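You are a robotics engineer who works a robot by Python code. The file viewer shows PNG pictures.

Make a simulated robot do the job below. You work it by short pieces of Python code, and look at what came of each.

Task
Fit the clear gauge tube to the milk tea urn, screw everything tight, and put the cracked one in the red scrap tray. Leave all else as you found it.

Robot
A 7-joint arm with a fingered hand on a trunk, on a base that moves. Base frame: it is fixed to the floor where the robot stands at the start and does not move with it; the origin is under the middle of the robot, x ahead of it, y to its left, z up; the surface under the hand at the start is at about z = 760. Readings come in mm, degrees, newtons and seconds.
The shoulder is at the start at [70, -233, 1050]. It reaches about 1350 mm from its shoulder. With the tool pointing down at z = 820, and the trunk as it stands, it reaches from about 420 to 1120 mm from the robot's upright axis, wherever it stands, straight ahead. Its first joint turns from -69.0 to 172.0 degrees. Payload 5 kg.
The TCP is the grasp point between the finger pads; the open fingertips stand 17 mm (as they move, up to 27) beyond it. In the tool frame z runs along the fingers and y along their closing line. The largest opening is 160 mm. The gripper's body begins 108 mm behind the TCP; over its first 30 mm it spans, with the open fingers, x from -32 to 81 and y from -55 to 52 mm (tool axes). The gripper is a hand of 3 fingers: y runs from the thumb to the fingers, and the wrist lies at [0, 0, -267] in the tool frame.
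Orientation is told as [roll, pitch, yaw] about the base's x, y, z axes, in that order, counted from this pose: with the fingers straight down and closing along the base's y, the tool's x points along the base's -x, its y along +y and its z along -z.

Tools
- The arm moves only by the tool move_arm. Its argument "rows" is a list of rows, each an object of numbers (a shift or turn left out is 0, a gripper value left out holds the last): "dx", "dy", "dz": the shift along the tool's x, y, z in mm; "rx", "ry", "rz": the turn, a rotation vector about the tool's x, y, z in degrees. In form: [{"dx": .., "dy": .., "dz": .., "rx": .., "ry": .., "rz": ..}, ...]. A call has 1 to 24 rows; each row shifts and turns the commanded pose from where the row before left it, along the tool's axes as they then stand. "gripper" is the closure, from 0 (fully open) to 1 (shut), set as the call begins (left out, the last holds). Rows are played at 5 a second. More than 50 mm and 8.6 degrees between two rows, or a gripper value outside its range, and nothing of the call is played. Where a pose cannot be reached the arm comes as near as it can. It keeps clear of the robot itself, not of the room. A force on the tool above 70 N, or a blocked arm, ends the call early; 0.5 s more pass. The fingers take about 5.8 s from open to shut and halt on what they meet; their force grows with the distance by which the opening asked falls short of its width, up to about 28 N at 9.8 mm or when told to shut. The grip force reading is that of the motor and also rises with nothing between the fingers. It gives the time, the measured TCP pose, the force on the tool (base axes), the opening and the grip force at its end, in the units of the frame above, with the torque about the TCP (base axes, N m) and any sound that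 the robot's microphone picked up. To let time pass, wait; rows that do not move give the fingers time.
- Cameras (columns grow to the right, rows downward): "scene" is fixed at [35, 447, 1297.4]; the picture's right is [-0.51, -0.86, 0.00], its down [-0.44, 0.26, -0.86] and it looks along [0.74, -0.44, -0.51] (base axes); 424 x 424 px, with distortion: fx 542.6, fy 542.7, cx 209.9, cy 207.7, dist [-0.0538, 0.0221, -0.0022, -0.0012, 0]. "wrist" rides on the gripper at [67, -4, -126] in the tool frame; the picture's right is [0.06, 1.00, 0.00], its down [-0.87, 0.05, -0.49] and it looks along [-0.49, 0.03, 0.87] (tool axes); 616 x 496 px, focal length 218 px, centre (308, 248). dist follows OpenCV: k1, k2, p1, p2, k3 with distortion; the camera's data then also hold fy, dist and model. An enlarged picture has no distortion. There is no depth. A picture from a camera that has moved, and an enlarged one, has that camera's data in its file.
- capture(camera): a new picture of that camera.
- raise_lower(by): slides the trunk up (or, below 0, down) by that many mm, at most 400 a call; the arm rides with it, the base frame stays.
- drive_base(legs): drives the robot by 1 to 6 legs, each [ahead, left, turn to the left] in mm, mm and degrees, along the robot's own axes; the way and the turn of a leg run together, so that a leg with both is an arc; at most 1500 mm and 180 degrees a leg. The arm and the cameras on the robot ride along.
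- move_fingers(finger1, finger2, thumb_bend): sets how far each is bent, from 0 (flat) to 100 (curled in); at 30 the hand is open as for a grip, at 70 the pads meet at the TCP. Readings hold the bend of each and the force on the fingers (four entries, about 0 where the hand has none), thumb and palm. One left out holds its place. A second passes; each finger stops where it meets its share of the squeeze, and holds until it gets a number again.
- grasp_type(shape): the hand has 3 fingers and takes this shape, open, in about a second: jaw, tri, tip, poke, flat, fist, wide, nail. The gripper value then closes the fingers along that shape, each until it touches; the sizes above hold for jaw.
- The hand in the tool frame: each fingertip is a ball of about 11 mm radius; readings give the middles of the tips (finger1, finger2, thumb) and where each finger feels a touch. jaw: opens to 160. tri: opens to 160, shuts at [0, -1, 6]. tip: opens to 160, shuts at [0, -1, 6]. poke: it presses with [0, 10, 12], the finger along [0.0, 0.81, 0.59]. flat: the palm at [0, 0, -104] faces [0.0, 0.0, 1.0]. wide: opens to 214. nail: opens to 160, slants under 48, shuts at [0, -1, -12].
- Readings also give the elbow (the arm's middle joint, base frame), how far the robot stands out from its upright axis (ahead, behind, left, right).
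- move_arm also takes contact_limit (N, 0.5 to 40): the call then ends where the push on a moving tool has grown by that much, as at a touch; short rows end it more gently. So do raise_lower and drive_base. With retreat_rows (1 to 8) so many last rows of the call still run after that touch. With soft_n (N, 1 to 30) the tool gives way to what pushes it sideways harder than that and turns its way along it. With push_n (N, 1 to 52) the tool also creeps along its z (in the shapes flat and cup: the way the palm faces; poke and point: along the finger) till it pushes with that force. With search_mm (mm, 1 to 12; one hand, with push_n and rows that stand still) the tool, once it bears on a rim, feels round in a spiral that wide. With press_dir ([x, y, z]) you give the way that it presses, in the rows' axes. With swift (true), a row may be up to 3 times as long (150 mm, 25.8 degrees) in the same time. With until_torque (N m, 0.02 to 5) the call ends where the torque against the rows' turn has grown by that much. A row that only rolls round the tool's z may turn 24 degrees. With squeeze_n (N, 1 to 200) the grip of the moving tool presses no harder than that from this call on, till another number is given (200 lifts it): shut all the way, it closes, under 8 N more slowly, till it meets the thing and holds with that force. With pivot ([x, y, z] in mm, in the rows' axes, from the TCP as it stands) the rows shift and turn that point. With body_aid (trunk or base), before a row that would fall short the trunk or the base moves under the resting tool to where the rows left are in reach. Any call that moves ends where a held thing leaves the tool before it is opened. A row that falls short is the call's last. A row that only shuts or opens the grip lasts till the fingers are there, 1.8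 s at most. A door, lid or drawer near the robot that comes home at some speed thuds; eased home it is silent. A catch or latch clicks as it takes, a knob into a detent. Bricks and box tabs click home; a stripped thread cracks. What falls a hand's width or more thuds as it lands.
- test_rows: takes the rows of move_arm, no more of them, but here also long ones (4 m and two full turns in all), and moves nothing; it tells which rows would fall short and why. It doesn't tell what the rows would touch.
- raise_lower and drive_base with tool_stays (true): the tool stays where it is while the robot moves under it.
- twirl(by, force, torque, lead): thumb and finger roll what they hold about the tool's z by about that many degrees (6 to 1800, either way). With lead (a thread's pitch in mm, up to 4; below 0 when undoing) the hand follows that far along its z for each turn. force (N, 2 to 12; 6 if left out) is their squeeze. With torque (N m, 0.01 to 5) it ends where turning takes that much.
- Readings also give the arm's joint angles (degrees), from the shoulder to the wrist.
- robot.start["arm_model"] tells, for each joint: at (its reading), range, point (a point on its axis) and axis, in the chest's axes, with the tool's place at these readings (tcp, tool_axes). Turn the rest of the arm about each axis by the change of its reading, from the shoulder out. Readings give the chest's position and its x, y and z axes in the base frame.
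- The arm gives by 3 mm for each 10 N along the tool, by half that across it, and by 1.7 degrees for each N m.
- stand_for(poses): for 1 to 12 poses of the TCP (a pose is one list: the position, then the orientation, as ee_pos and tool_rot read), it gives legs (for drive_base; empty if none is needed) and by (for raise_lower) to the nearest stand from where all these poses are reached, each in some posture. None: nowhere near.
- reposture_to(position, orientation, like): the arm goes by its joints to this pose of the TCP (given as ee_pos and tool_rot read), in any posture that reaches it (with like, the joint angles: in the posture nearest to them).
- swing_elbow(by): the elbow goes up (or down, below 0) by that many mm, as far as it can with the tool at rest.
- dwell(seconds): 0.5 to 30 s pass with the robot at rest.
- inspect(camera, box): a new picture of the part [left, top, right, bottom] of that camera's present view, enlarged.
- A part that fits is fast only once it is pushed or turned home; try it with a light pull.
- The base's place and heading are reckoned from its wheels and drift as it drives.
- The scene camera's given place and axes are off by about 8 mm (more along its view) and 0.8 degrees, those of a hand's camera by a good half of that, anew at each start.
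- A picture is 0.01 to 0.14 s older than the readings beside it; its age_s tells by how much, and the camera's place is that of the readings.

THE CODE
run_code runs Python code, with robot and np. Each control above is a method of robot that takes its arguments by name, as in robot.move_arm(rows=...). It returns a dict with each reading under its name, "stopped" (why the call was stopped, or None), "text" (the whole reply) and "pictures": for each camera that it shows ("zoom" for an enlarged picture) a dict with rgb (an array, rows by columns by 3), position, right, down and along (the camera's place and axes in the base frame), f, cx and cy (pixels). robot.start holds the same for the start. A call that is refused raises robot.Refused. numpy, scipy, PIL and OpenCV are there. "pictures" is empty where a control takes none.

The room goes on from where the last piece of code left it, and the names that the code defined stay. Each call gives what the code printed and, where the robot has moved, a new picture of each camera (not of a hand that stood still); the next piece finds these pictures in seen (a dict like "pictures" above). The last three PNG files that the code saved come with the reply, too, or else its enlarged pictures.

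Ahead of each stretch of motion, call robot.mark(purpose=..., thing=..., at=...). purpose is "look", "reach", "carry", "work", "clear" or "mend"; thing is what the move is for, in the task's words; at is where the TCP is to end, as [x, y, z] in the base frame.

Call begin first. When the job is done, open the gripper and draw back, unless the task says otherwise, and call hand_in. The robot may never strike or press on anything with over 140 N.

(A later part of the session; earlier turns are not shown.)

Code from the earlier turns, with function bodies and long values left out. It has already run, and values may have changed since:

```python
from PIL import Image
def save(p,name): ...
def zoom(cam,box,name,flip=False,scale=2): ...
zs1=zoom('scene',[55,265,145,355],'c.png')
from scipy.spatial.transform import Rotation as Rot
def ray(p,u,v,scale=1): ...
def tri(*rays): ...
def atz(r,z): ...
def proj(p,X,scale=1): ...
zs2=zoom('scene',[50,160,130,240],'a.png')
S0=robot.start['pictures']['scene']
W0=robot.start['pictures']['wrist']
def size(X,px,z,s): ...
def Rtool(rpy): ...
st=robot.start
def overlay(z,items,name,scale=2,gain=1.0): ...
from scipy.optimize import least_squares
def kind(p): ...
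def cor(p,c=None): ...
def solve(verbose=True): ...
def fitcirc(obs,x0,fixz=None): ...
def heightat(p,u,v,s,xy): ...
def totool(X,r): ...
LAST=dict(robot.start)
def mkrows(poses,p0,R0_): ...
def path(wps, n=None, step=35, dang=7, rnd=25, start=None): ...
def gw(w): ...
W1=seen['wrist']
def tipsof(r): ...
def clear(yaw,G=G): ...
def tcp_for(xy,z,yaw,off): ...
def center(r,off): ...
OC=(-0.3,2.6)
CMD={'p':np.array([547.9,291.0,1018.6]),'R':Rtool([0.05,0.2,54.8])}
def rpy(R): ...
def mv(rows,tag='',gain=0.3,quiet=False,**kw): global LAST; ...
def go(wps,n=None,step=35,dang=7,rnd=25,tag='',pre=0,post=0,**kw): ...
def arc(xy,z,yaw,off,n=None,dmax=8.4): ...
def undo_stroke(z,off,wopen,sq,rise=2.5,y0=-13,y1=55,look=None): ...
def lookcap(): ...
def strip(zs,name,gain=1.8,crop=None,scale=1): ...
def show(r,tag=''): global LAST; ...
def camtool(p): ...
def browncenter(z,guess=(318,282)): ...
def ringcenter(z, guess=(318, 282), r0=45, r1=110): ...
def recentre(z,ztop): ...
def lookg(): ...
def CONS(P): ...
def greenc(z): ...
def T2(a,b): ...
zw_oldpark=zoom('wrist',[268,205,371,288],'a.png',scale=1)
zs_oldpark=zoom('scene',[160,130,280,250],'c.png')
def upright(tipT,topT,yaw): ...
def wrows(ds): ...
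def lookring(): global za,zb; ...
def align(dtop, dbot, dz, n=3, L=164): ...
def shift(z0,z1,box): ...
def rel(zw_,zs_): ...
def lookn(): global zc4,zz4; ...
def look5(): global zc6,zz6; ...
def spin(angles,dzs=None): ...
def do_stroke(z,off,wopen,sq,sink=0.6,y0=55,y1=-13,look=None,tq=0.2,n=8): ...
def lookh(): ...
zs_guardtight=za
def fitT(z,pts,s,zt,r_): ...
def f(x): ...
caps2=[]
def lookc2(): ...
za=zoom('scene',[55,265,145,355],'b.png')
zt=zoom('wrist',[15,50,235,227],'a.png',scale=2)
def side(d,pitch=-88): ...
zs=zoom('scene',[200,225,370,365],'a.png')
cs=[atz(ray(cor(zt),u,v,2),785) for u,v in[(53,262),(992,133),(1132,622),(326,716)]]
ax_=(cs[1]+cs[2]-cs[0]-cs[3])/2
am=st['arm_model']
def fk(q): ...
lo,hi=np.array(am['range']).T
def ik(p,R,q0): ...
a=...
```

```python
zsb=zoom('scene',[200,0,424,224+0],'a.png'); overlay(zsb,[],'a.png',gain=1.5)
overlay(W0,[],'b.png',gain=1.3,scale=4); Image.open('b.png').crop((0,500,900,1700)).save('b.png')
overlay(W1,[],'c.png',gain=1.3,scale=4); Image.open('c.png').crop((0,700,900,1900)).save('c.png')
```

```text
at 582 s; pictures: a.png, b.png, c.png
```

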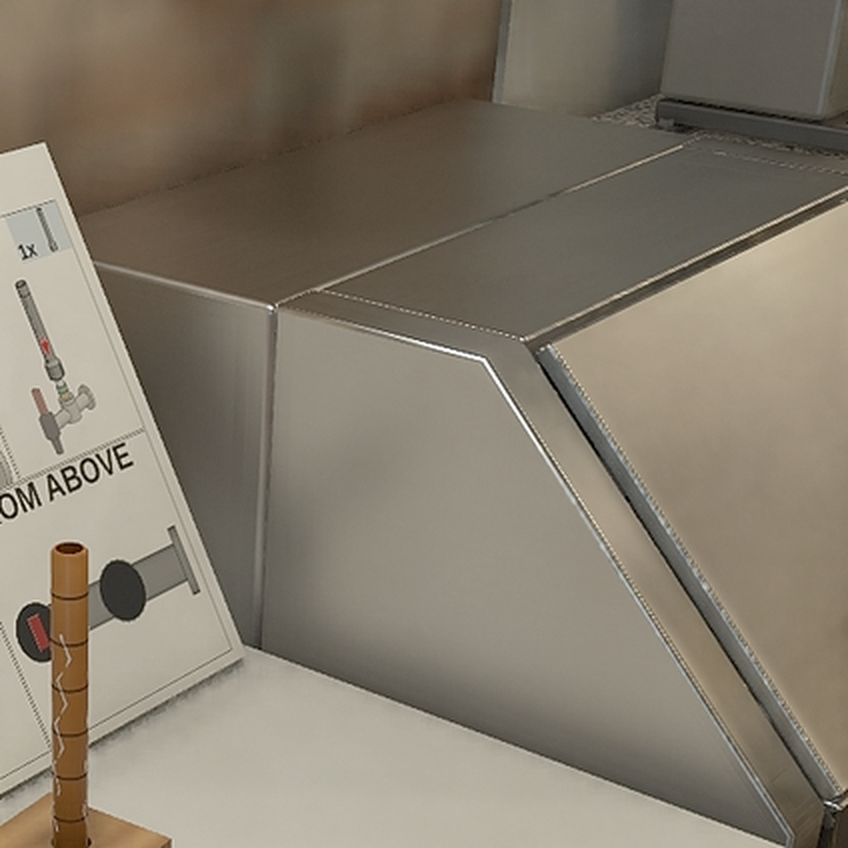

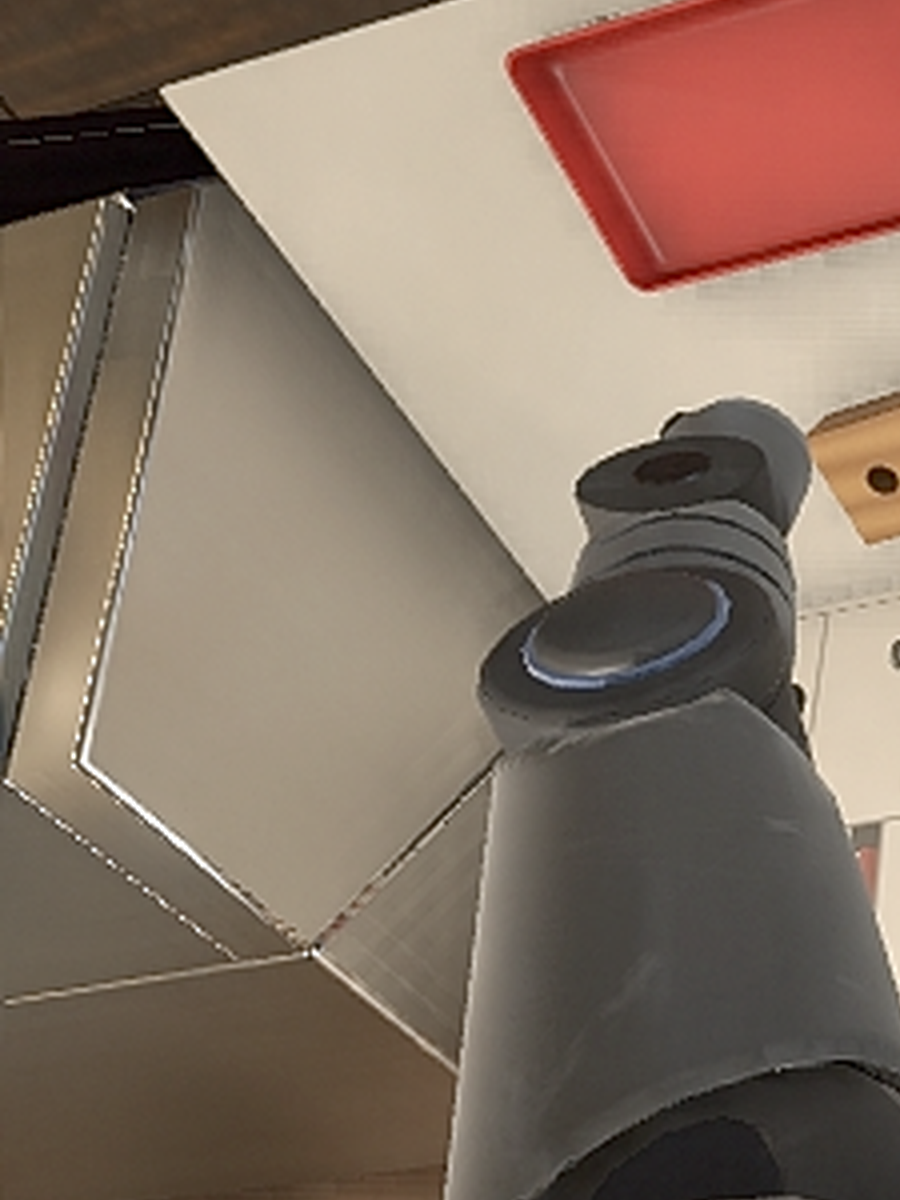

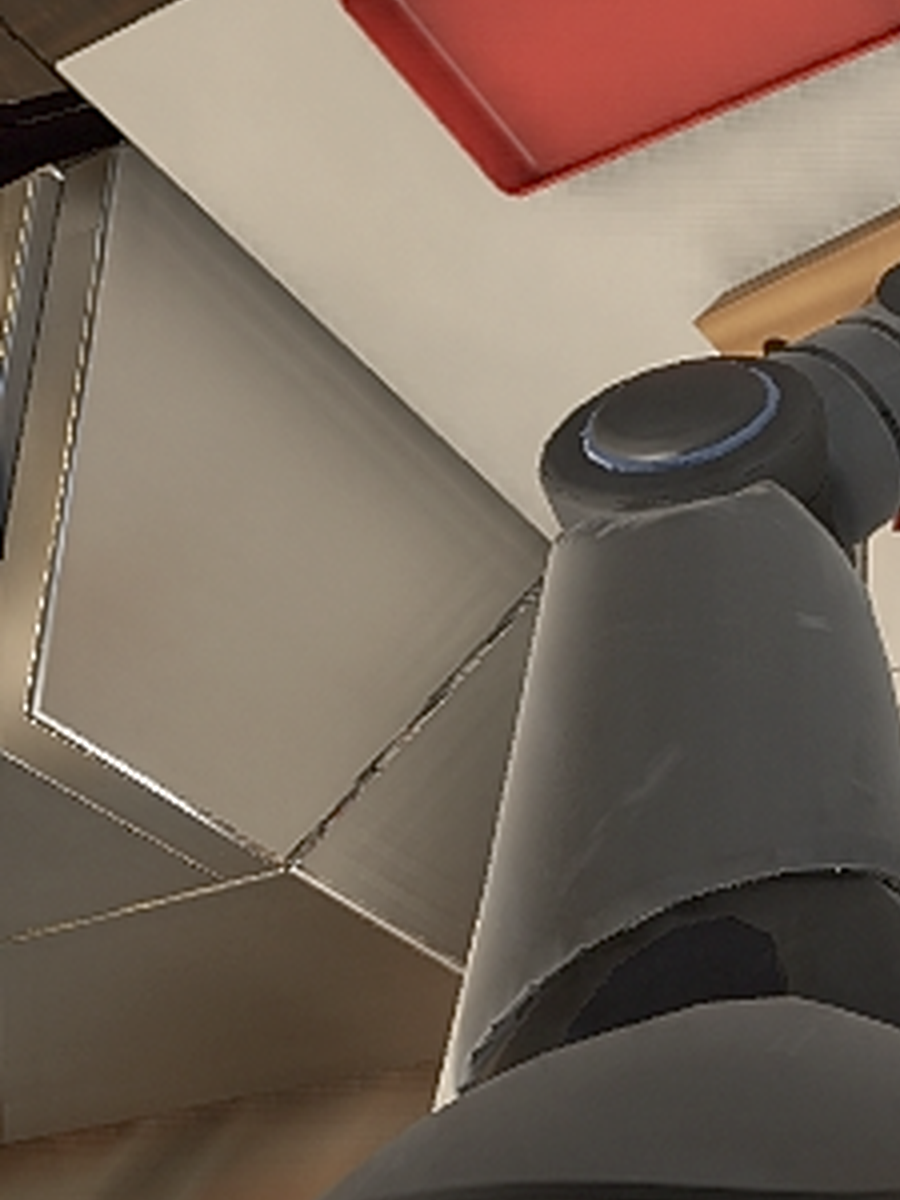

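```python
A_,e1=T2((zsb,485,359,2),(W0,83,1262,4)); B_,e2=T2((zsb,833,803,2),(W0,128,706,4)); print(A_,e1,B_,e2)
for j in([526,-337,930],[549,-303,930],[580,-214,920]):
    u=(A_-B_)/np.linalg.norm(A_-B_); print(np.linalg.norm(np.cross(np.array(j)-B_,u)))
assert np.linalg.norm(np.cross(np.array([549,-303,930])-B_,u))>100
OLD=np.array([707.1,25.8,895]); ori=[0,-86,63]; Rs=Rtool(ori); Tg=OLD-Rs@[0,-0.5,4.5]; Tp=Tg-Rs@[0,0,38]
robot.mark(purpose='clear',thing='gauge cap',at=[547,290,1060])
r=mv([{}],gripper=gw(42))
robot.mark(purpose='reach',thing='cracked gauge tube',at=[float(v) for v in Tg])
p=CMD['p']
wps=[(np.r_[p[:2],1066],[0,0,10]),([600,140,1050],[0,-30,40]),(Tg-Rs@[0,0,75]+[0,0,25],[0,-78,62]),(Tp,ori)]
rows=path(wps,start=(CMD['p'],rpy(CMD['R'])),rnd=24)
print(max(np.linalg.norm([w['rx'],w['ry'],w['rz']]) for w in rows),len(rows))
t=robot.test_rows(rows=rows)['text'];print(t)
if t.startswith('every'):
    r=mv(rows,gain=0.5); print(r['joint angles'],r['elbow'])
    za=zoom('scene',[160,120,300,260],'a.png')
    zb=zoom('wrist',[200,100,420,400],'b.png',scale=1.5)
zs_final=zoom('scene',[20,160,200,340],'c.png')
```

```text
[ 779.  -264.5  947.2] [0.1, 0.1] [ 597.3 -364.8  746. ] [0.3, 0.3]
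176.30096855188464
160.65523821319294
163.97939993483772
 err[ 0.1 -0.3  0.2] t 583.0 pos [547.7, 290.4, 1016.5] rot [0.4, -0.3, 6.3] F [-0.52, 0.22, 0.26] M [0.01, 0.01, 0.0] w 42.2 ff [0.1, 0.0, 0.0, 0.1] stop None
6.472380242229284 23
every row is in reach
fingertips at the last pose, as now bent (base frame): [[660.0, 6.0, 882.0], [661.0, 9.0, 912.0], [717.0, -25.0, 897.0]]
 err[-1.6 -1.7 -0.4] t 588.7 pos [685.9, -13.4, 897.3] rot [0.9, -86.0, 61.8] F [0.4, 0.1, -0.8] M [-0.01, 0.04, 0.04] w 42.5 ff [0.0, 0.0, 0.0, 0.1] stop None
[91.5, 61.4, -112.0, 132.1, 13.4, -6.7, -13.0] [371.6, -710.3, 1043.9]
at 589 s; pictures: scene, wrist, a.png, b.png, c.png
```

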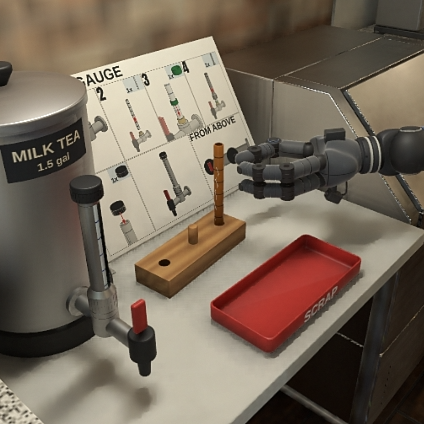

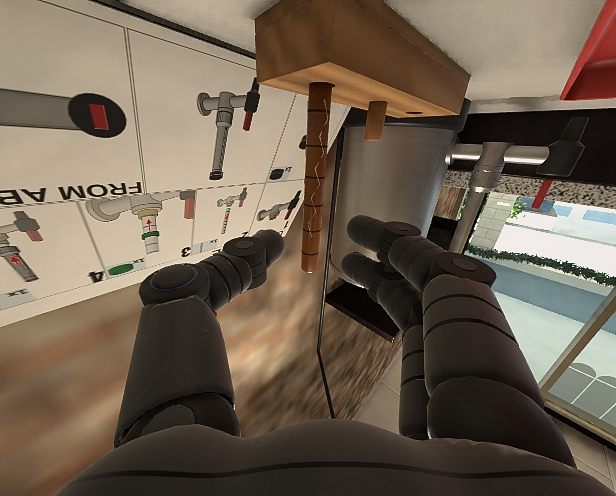

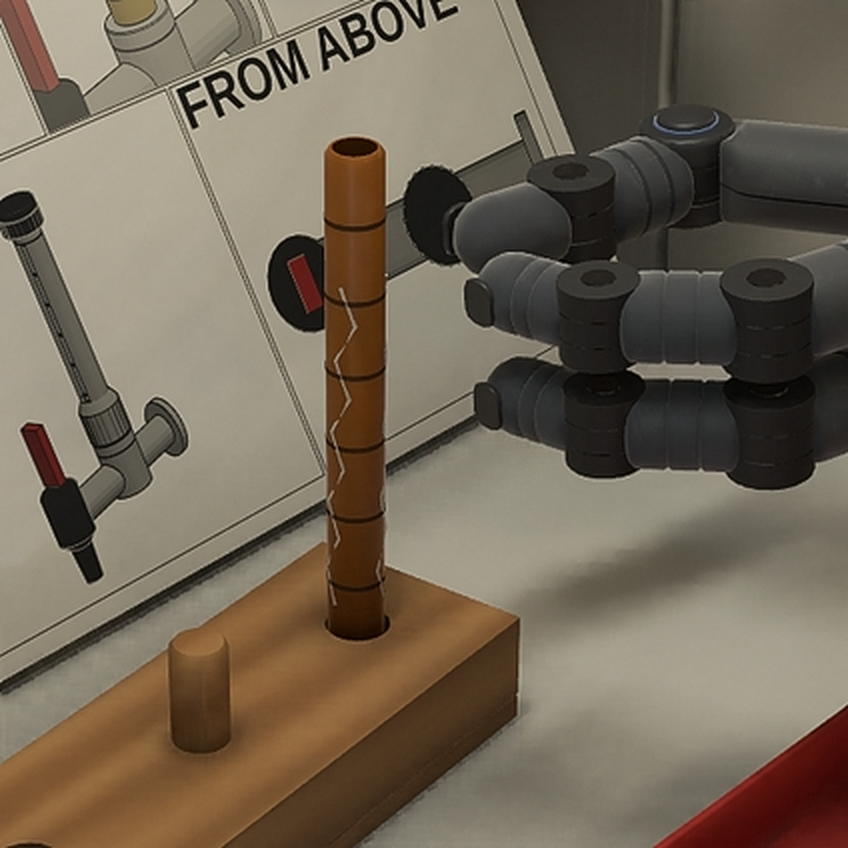

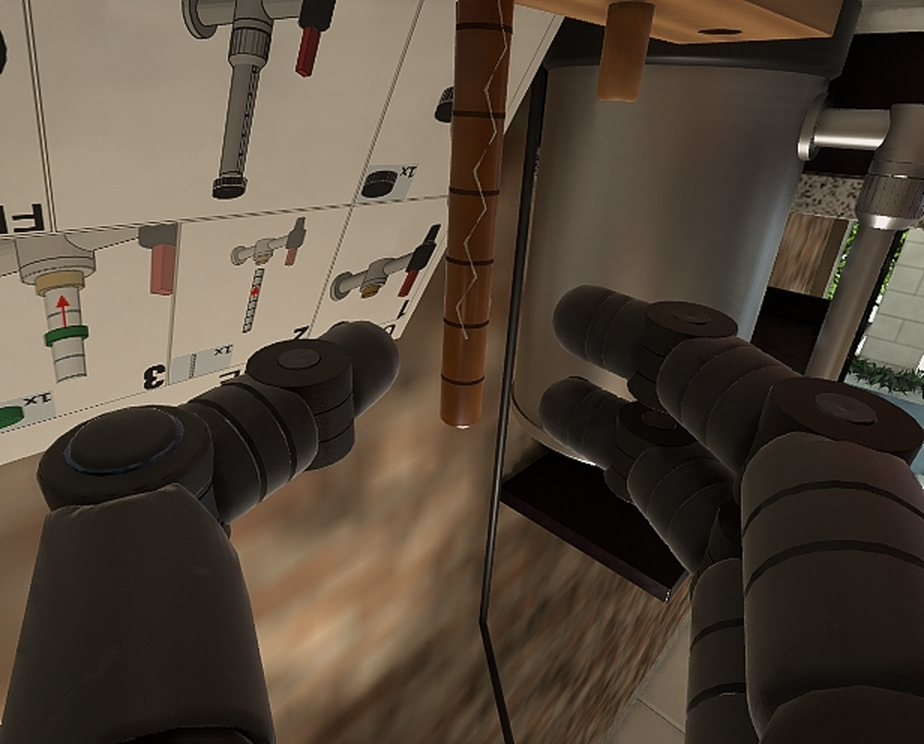

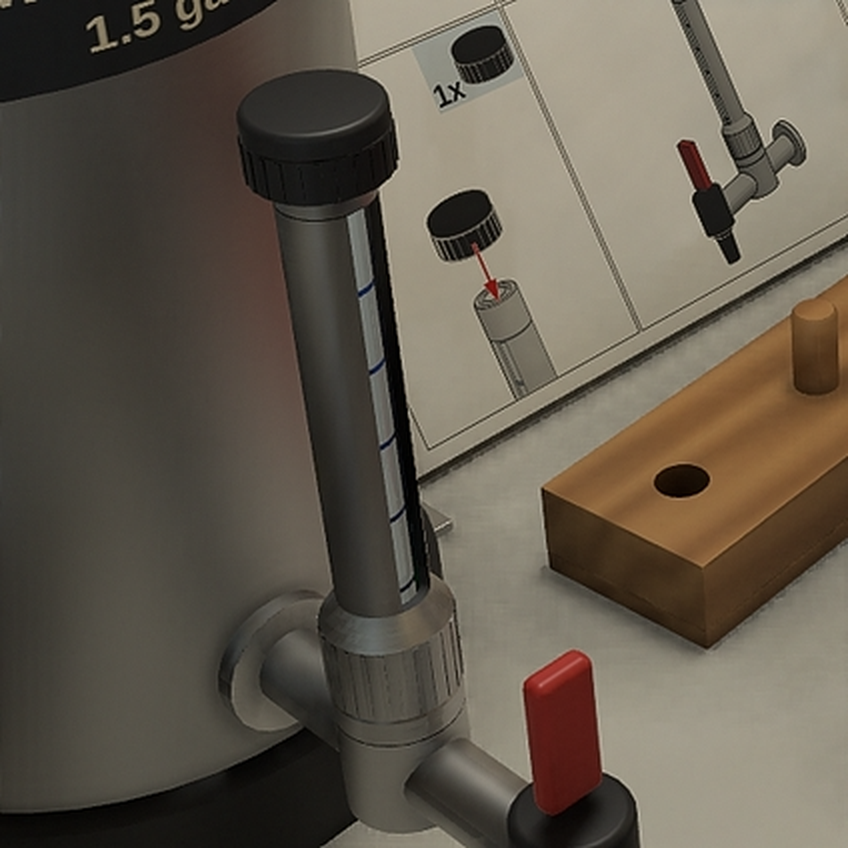

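```python
X,e=T2((za,355,297,2),(zb,466,318,1.5)); o=totool(X,LAST); print(X,e,o)
X=np.r_[(X[:2]+OLD[:2])/2,895]
d=CMD['R'].T@(X-CMD['p'])-np.array([0,-0.5,4.0]); d[1]=o[1]+0.5; print(d); assert abs(d[1])<6 and 30<d[2]<48
r=mv([{'dx':d[0]*k,'dy':d[1]*k,'dz':d[2]*k} for k in(.15,.25,.25,.22,.13)],contact_limit=3,gripper=gw(32))
assert not r['stopped']
r=mv([{},{}],gripper=1,squeeze_n=9); print(r.get('touch'),r['grip_force'])
assert min(r['finger forces'][i] for i in(0,1,4))>1
robot.mark(purpose='carry',thing='cracked gauge tube',at=[521,53,783])
r=mv(wrows([[0,0,3]]+[[0,0,5]]*7),contact_limit=4); print(r.get('touch'))
za=zoom('scene',[160,100,300,240],'a.png')
```

```text
[707.3  27.3 897.7] [0.7, 0.7] [-3.6 -0.3 45.8]
[-0.33694771  0.2        40.29236028]
 err[-1.3 -1.9 -0. ] t 590.7 pos [703.4, 21.5, 895.4] rot [1.1, -86.0, 61.7] F [-0.5, 0.7, 0.5] M [-0.03, -0.01, 0.0] w 31.7 ff [0.0, 0.0, 0.0, 0.1] stop None
 err[-1.5 -1.7  0.3] t 592.4 pos [703.1, 21.4, 895.6] rot [1.1, -86.0, 61.4] F [-0.05, -0.12, 0.02] M [-0.02, 0.03, -0.01] w 11.9 ff [4.9, 3.7, 8.5, 0.1] stop None
[[14.5, 6.5, 7.6], [-14.9, 8.2, 5.9], [0.4, -8.2, 3.4]] 9.0
 err[-0.1 -0.6  1.1] t 594.5 pos [704.4, 22.3, 934.1] rot [0.8, -86.0, 62.1] F [0.3, 0.5, -1.2] M [0.03, 0.03, -0.02] w 12.2 ff [4.8, 4.3, 9.1, 0.1] stop None
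[[15.4, 6.9, 6.6], [-14.8, 8.6, 6.7], [0.7, -8.0, 3.6]]
at 595 s; pictures: scene, wrist, a.png
```

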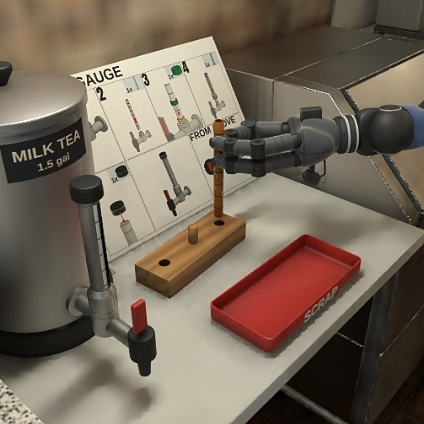

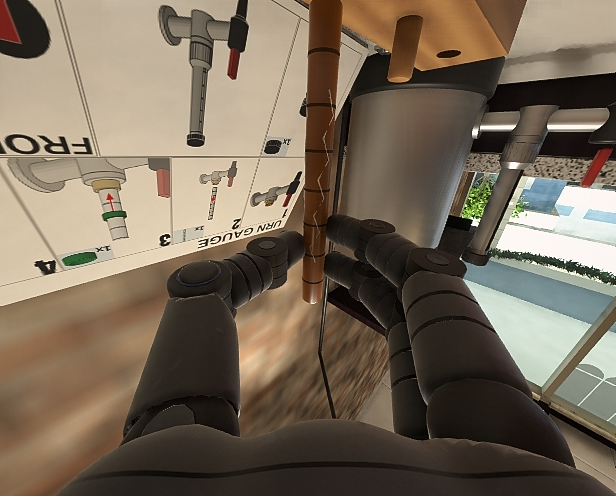

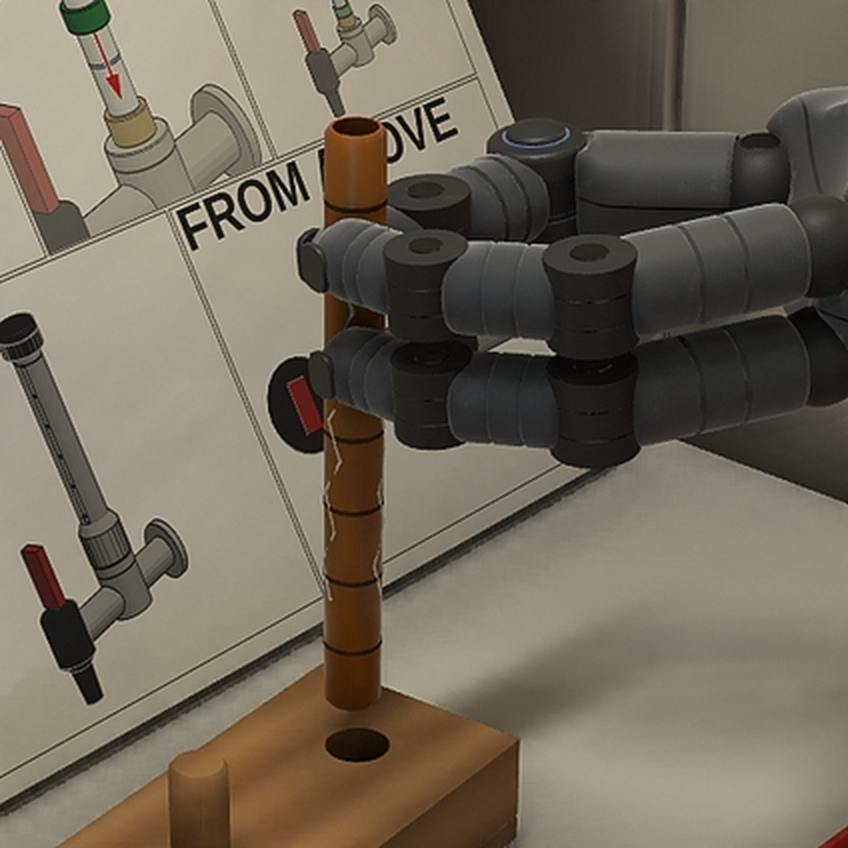

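```python
wps=[([655,22,945],[0,-62,76]),([548,48,885],[0,-14,101]),([522,53,848],[0,1,106.5]),([522,53,815],[0,3,106.5])]
rows=path(wps,start=(CMD['p'],rpy(CMD['R'])),rnd=40,n=24)
print(max(np.linalg.norm([w['rx'],w['ry'],w['rz']]) for w in rows),len(rows))
t=robot.test_rows(rows=rows)['text'];print(t)
if t.startswith('every'):
    r=mv(rows,gain=0.5); print(r.get('touch'))
    za=zoom('scene',[190,190,370,370],'a.png')
```

```text
5.743161063386609 24
every row is in reach
fingertips at the last pose, as now bent (base frame): [[511.0, 34.0, 809.0], [502.0, 63.0, 808.0], [538.0, 58.0, 811.0]]
 err[ 0.7  0.7 -1.1] t 599.7 pos [522.8, 53.8, 814.0] rot [0.3, 3.0, 106.2] F [0.9, 0.4, 0.2] M [0.02, 0.0, -0.01] w 12.2 ff [4.7, 4.4, 9.1, 0.0] stop None
[[14.7, 7.5, 6.6], [-15.4, 7.7, 4.6], [-0.4, -8.1, 4.0]]
at 600 s; pictures: scene, wrist, a.png
```

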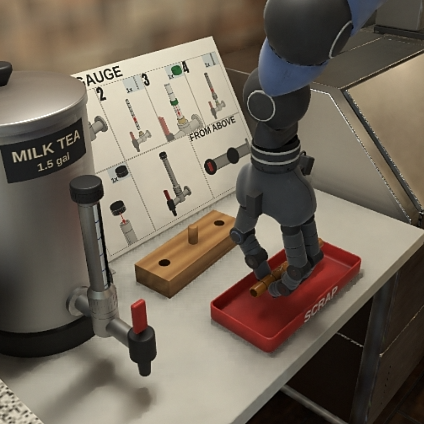

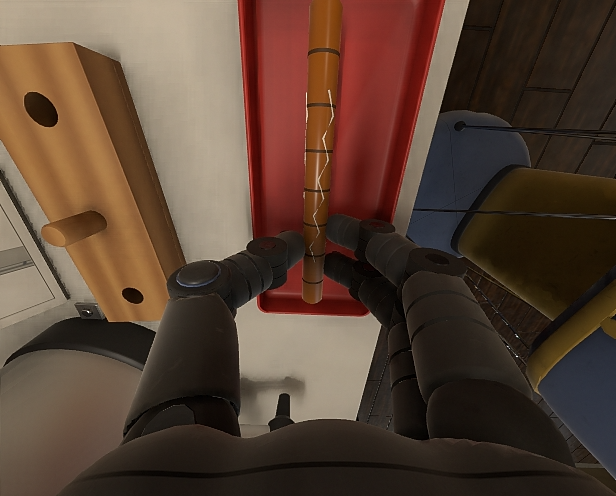

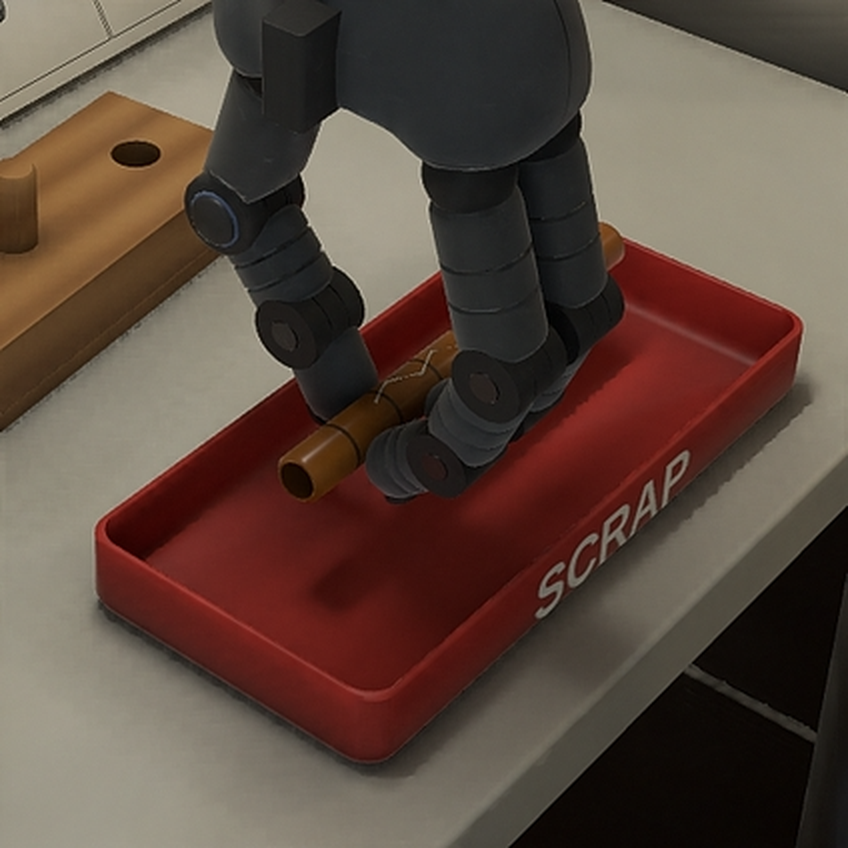

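```python
r=mv(wrows([[0,0,-5]]*5+[[0,0,-1.5]]*7),contact_limit=2)
assert r['ee_pos'][2]<788
robot.mark(purpose='clear',thing='cracked gauge tube',at=[520,-10,1010])
r=mv([{},{}],gripper=gw(26))
assert max(r['finger forces'])<1.5
p=CMD['p']
r=go([(p+[0,0,80],[0,2,106.5]),([520,-10,1010],[0,0,100])],step=28)
za=zoom('scene',[190,200,370,380],'a.png')
zb=zoom('scene',[20,160,240,380],'b.png')
a=robot.capture(camera='scene')['pictures']['scene']
strip([S0,a],'c.png',gain=1.1,scale=2)
```

```text
err[-1.2  1.1  4.8] t 602.5 pos [521.1, 54.5, 783.7] rot [0.2, 2.8, 106.2] F [-0.4, 0.0, -0.1] M [0.03, 0.0, 0.0] w 12.7 ff [4.7, 5.1, 9.4, 0.1] stop stopped in row 11: the force on the tool changed by as much as was asked; the commanded pose now lies on the row's line, as far along as the tool got
      {'stopped in row 11': "the force on the tool changed by as much as was asked; the commanded pose now lies on the row's line, as far along as the tool got"}
 err[-0.1 -0.  -0.1] t 604.0 pos [521.1, 54.5, 783.9] rot [0.1, 2.8, 106.2] F [-0.05, 0.02, 0.77] M [0.03, 0.05, -0.01] w 27.0 ff [0.0, 2.0, 0.0, 0.1] stop None
Traceback (most recent call last):
  File "code89", line 6, in <module>
    assert max(r['finger forces'])<1.5
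           ^^^^^^^^^^^^^^^^^^^^^^^^^^^
AssertionError
at 604 s; pictures: scene, wrist
```

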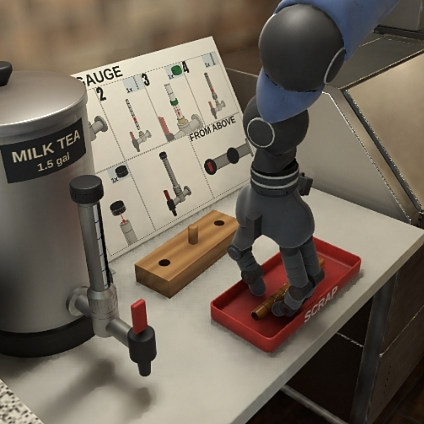

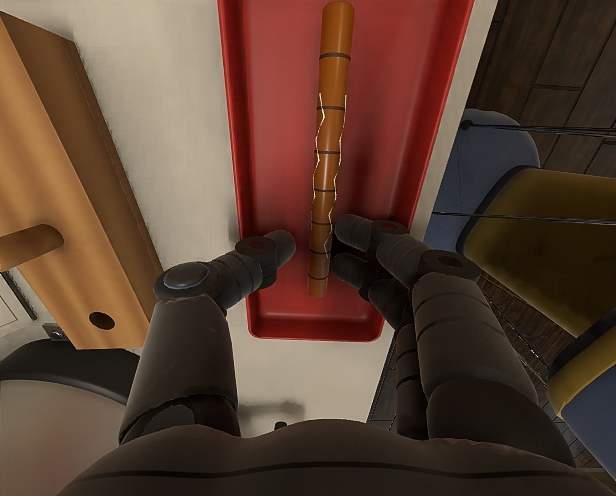

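```python
print(LAST.get('touch'))
p=CMD['p']
r=go([(p+[0,0,80],[0,2,106.5]),([520,0,1000],[0,0,106])],step=26)
za=zoom('scene',[190,200,370,380],'a.png')
zb=zoom('scene',[20,160,240,380],'b.png')
a=robot.capture(camera='scene')['pictures']['scene']
strip([S0,a],'c.png',gain=1.1,scale=2)
```

```text
[None, [-21.0, 21.8, 17.4], None]
 err[-0.5 -0.2 -0.9] t 607.1 pos [519.5, -0.2, 999.0] rot [0.0, 0.5, 106.3] F [-0.1, 0.1, -0.2] M [0.01, 0.03, -0.02] w 25.8 ff [0.0, 0.0, 0.0, 0.0] stop None
at 607 s; pictures: scene, wrist, a.png, b.png, c.png
```

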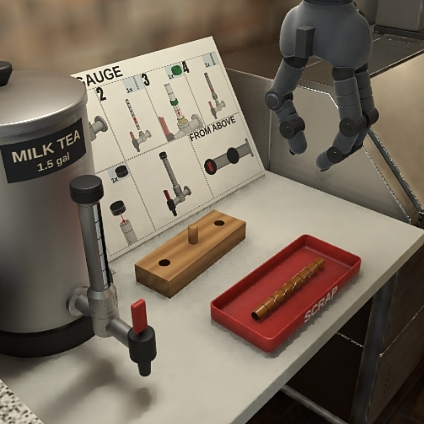

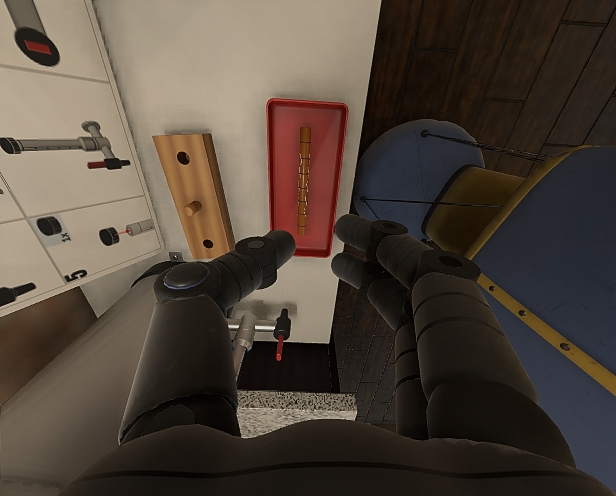

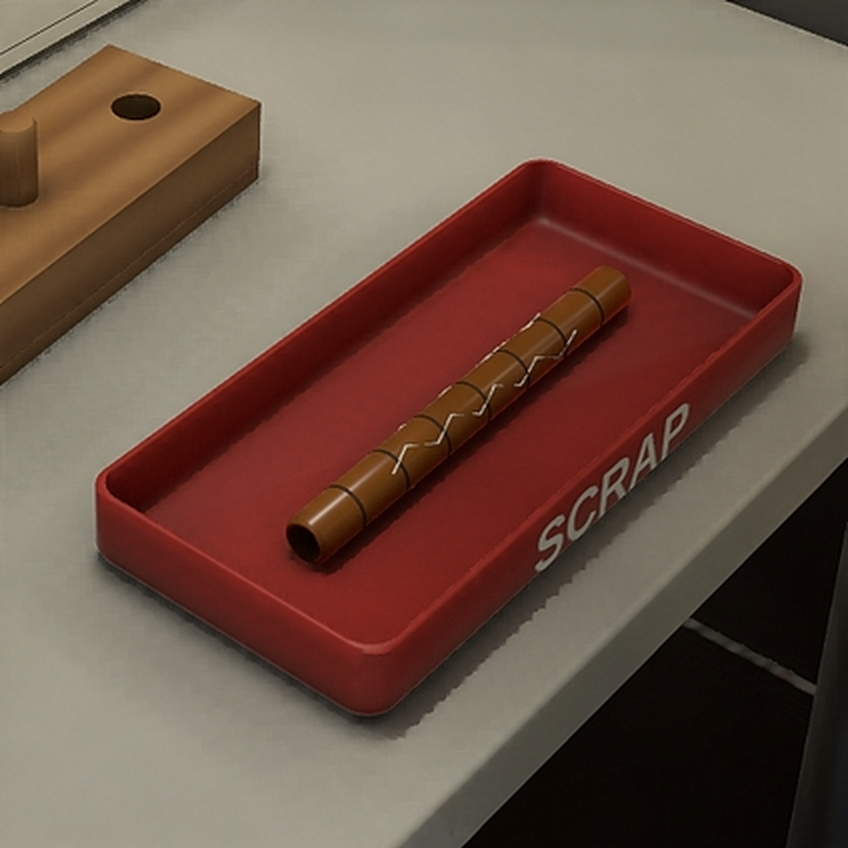

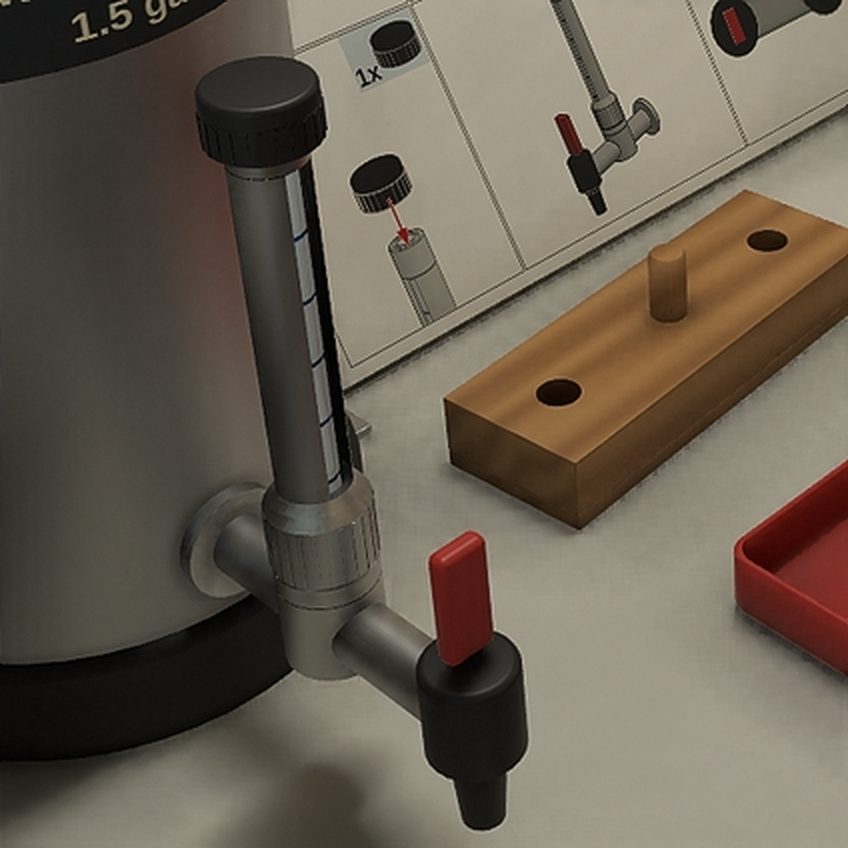

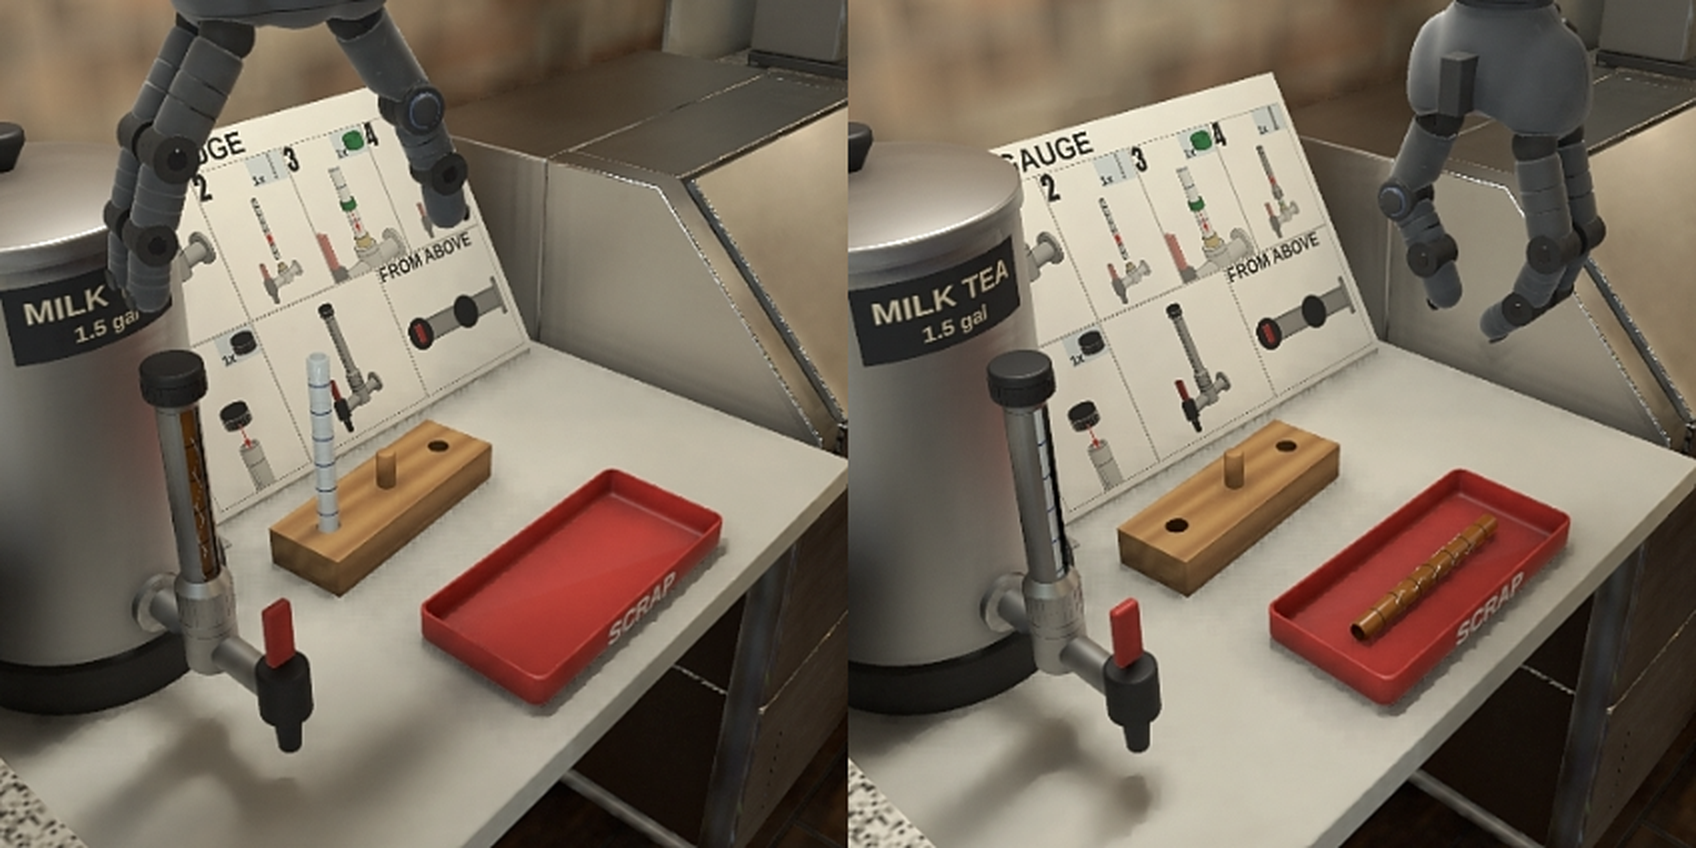

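```python
robot.mark(purpose='clear',thing='hand',at=[520,0,1000])
r=show(robot.grasp_type(shape='jaw'))
```

```text
t 608.0 pos [519.4, -0.2, 998.9] rot [0.0, 0.5, 106.3] F [0.1, 0.5, 0.2] M [0.03, 0.01, -0.02] w 113.8 ff [0.0, 0.1, 0.0, 0.1] stop None
at 608 s; pictures: scene, wrist
```

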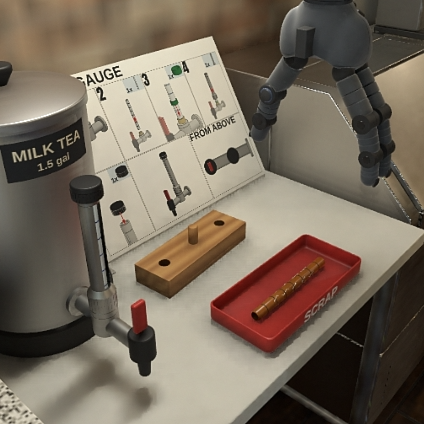

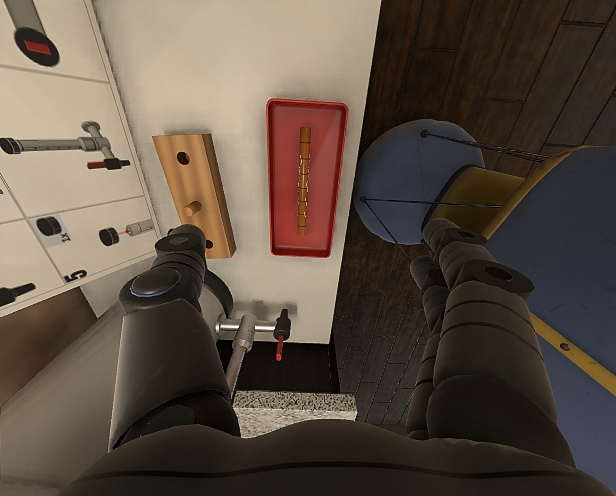

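Request:
hand_in()

```text
Handed in.
```

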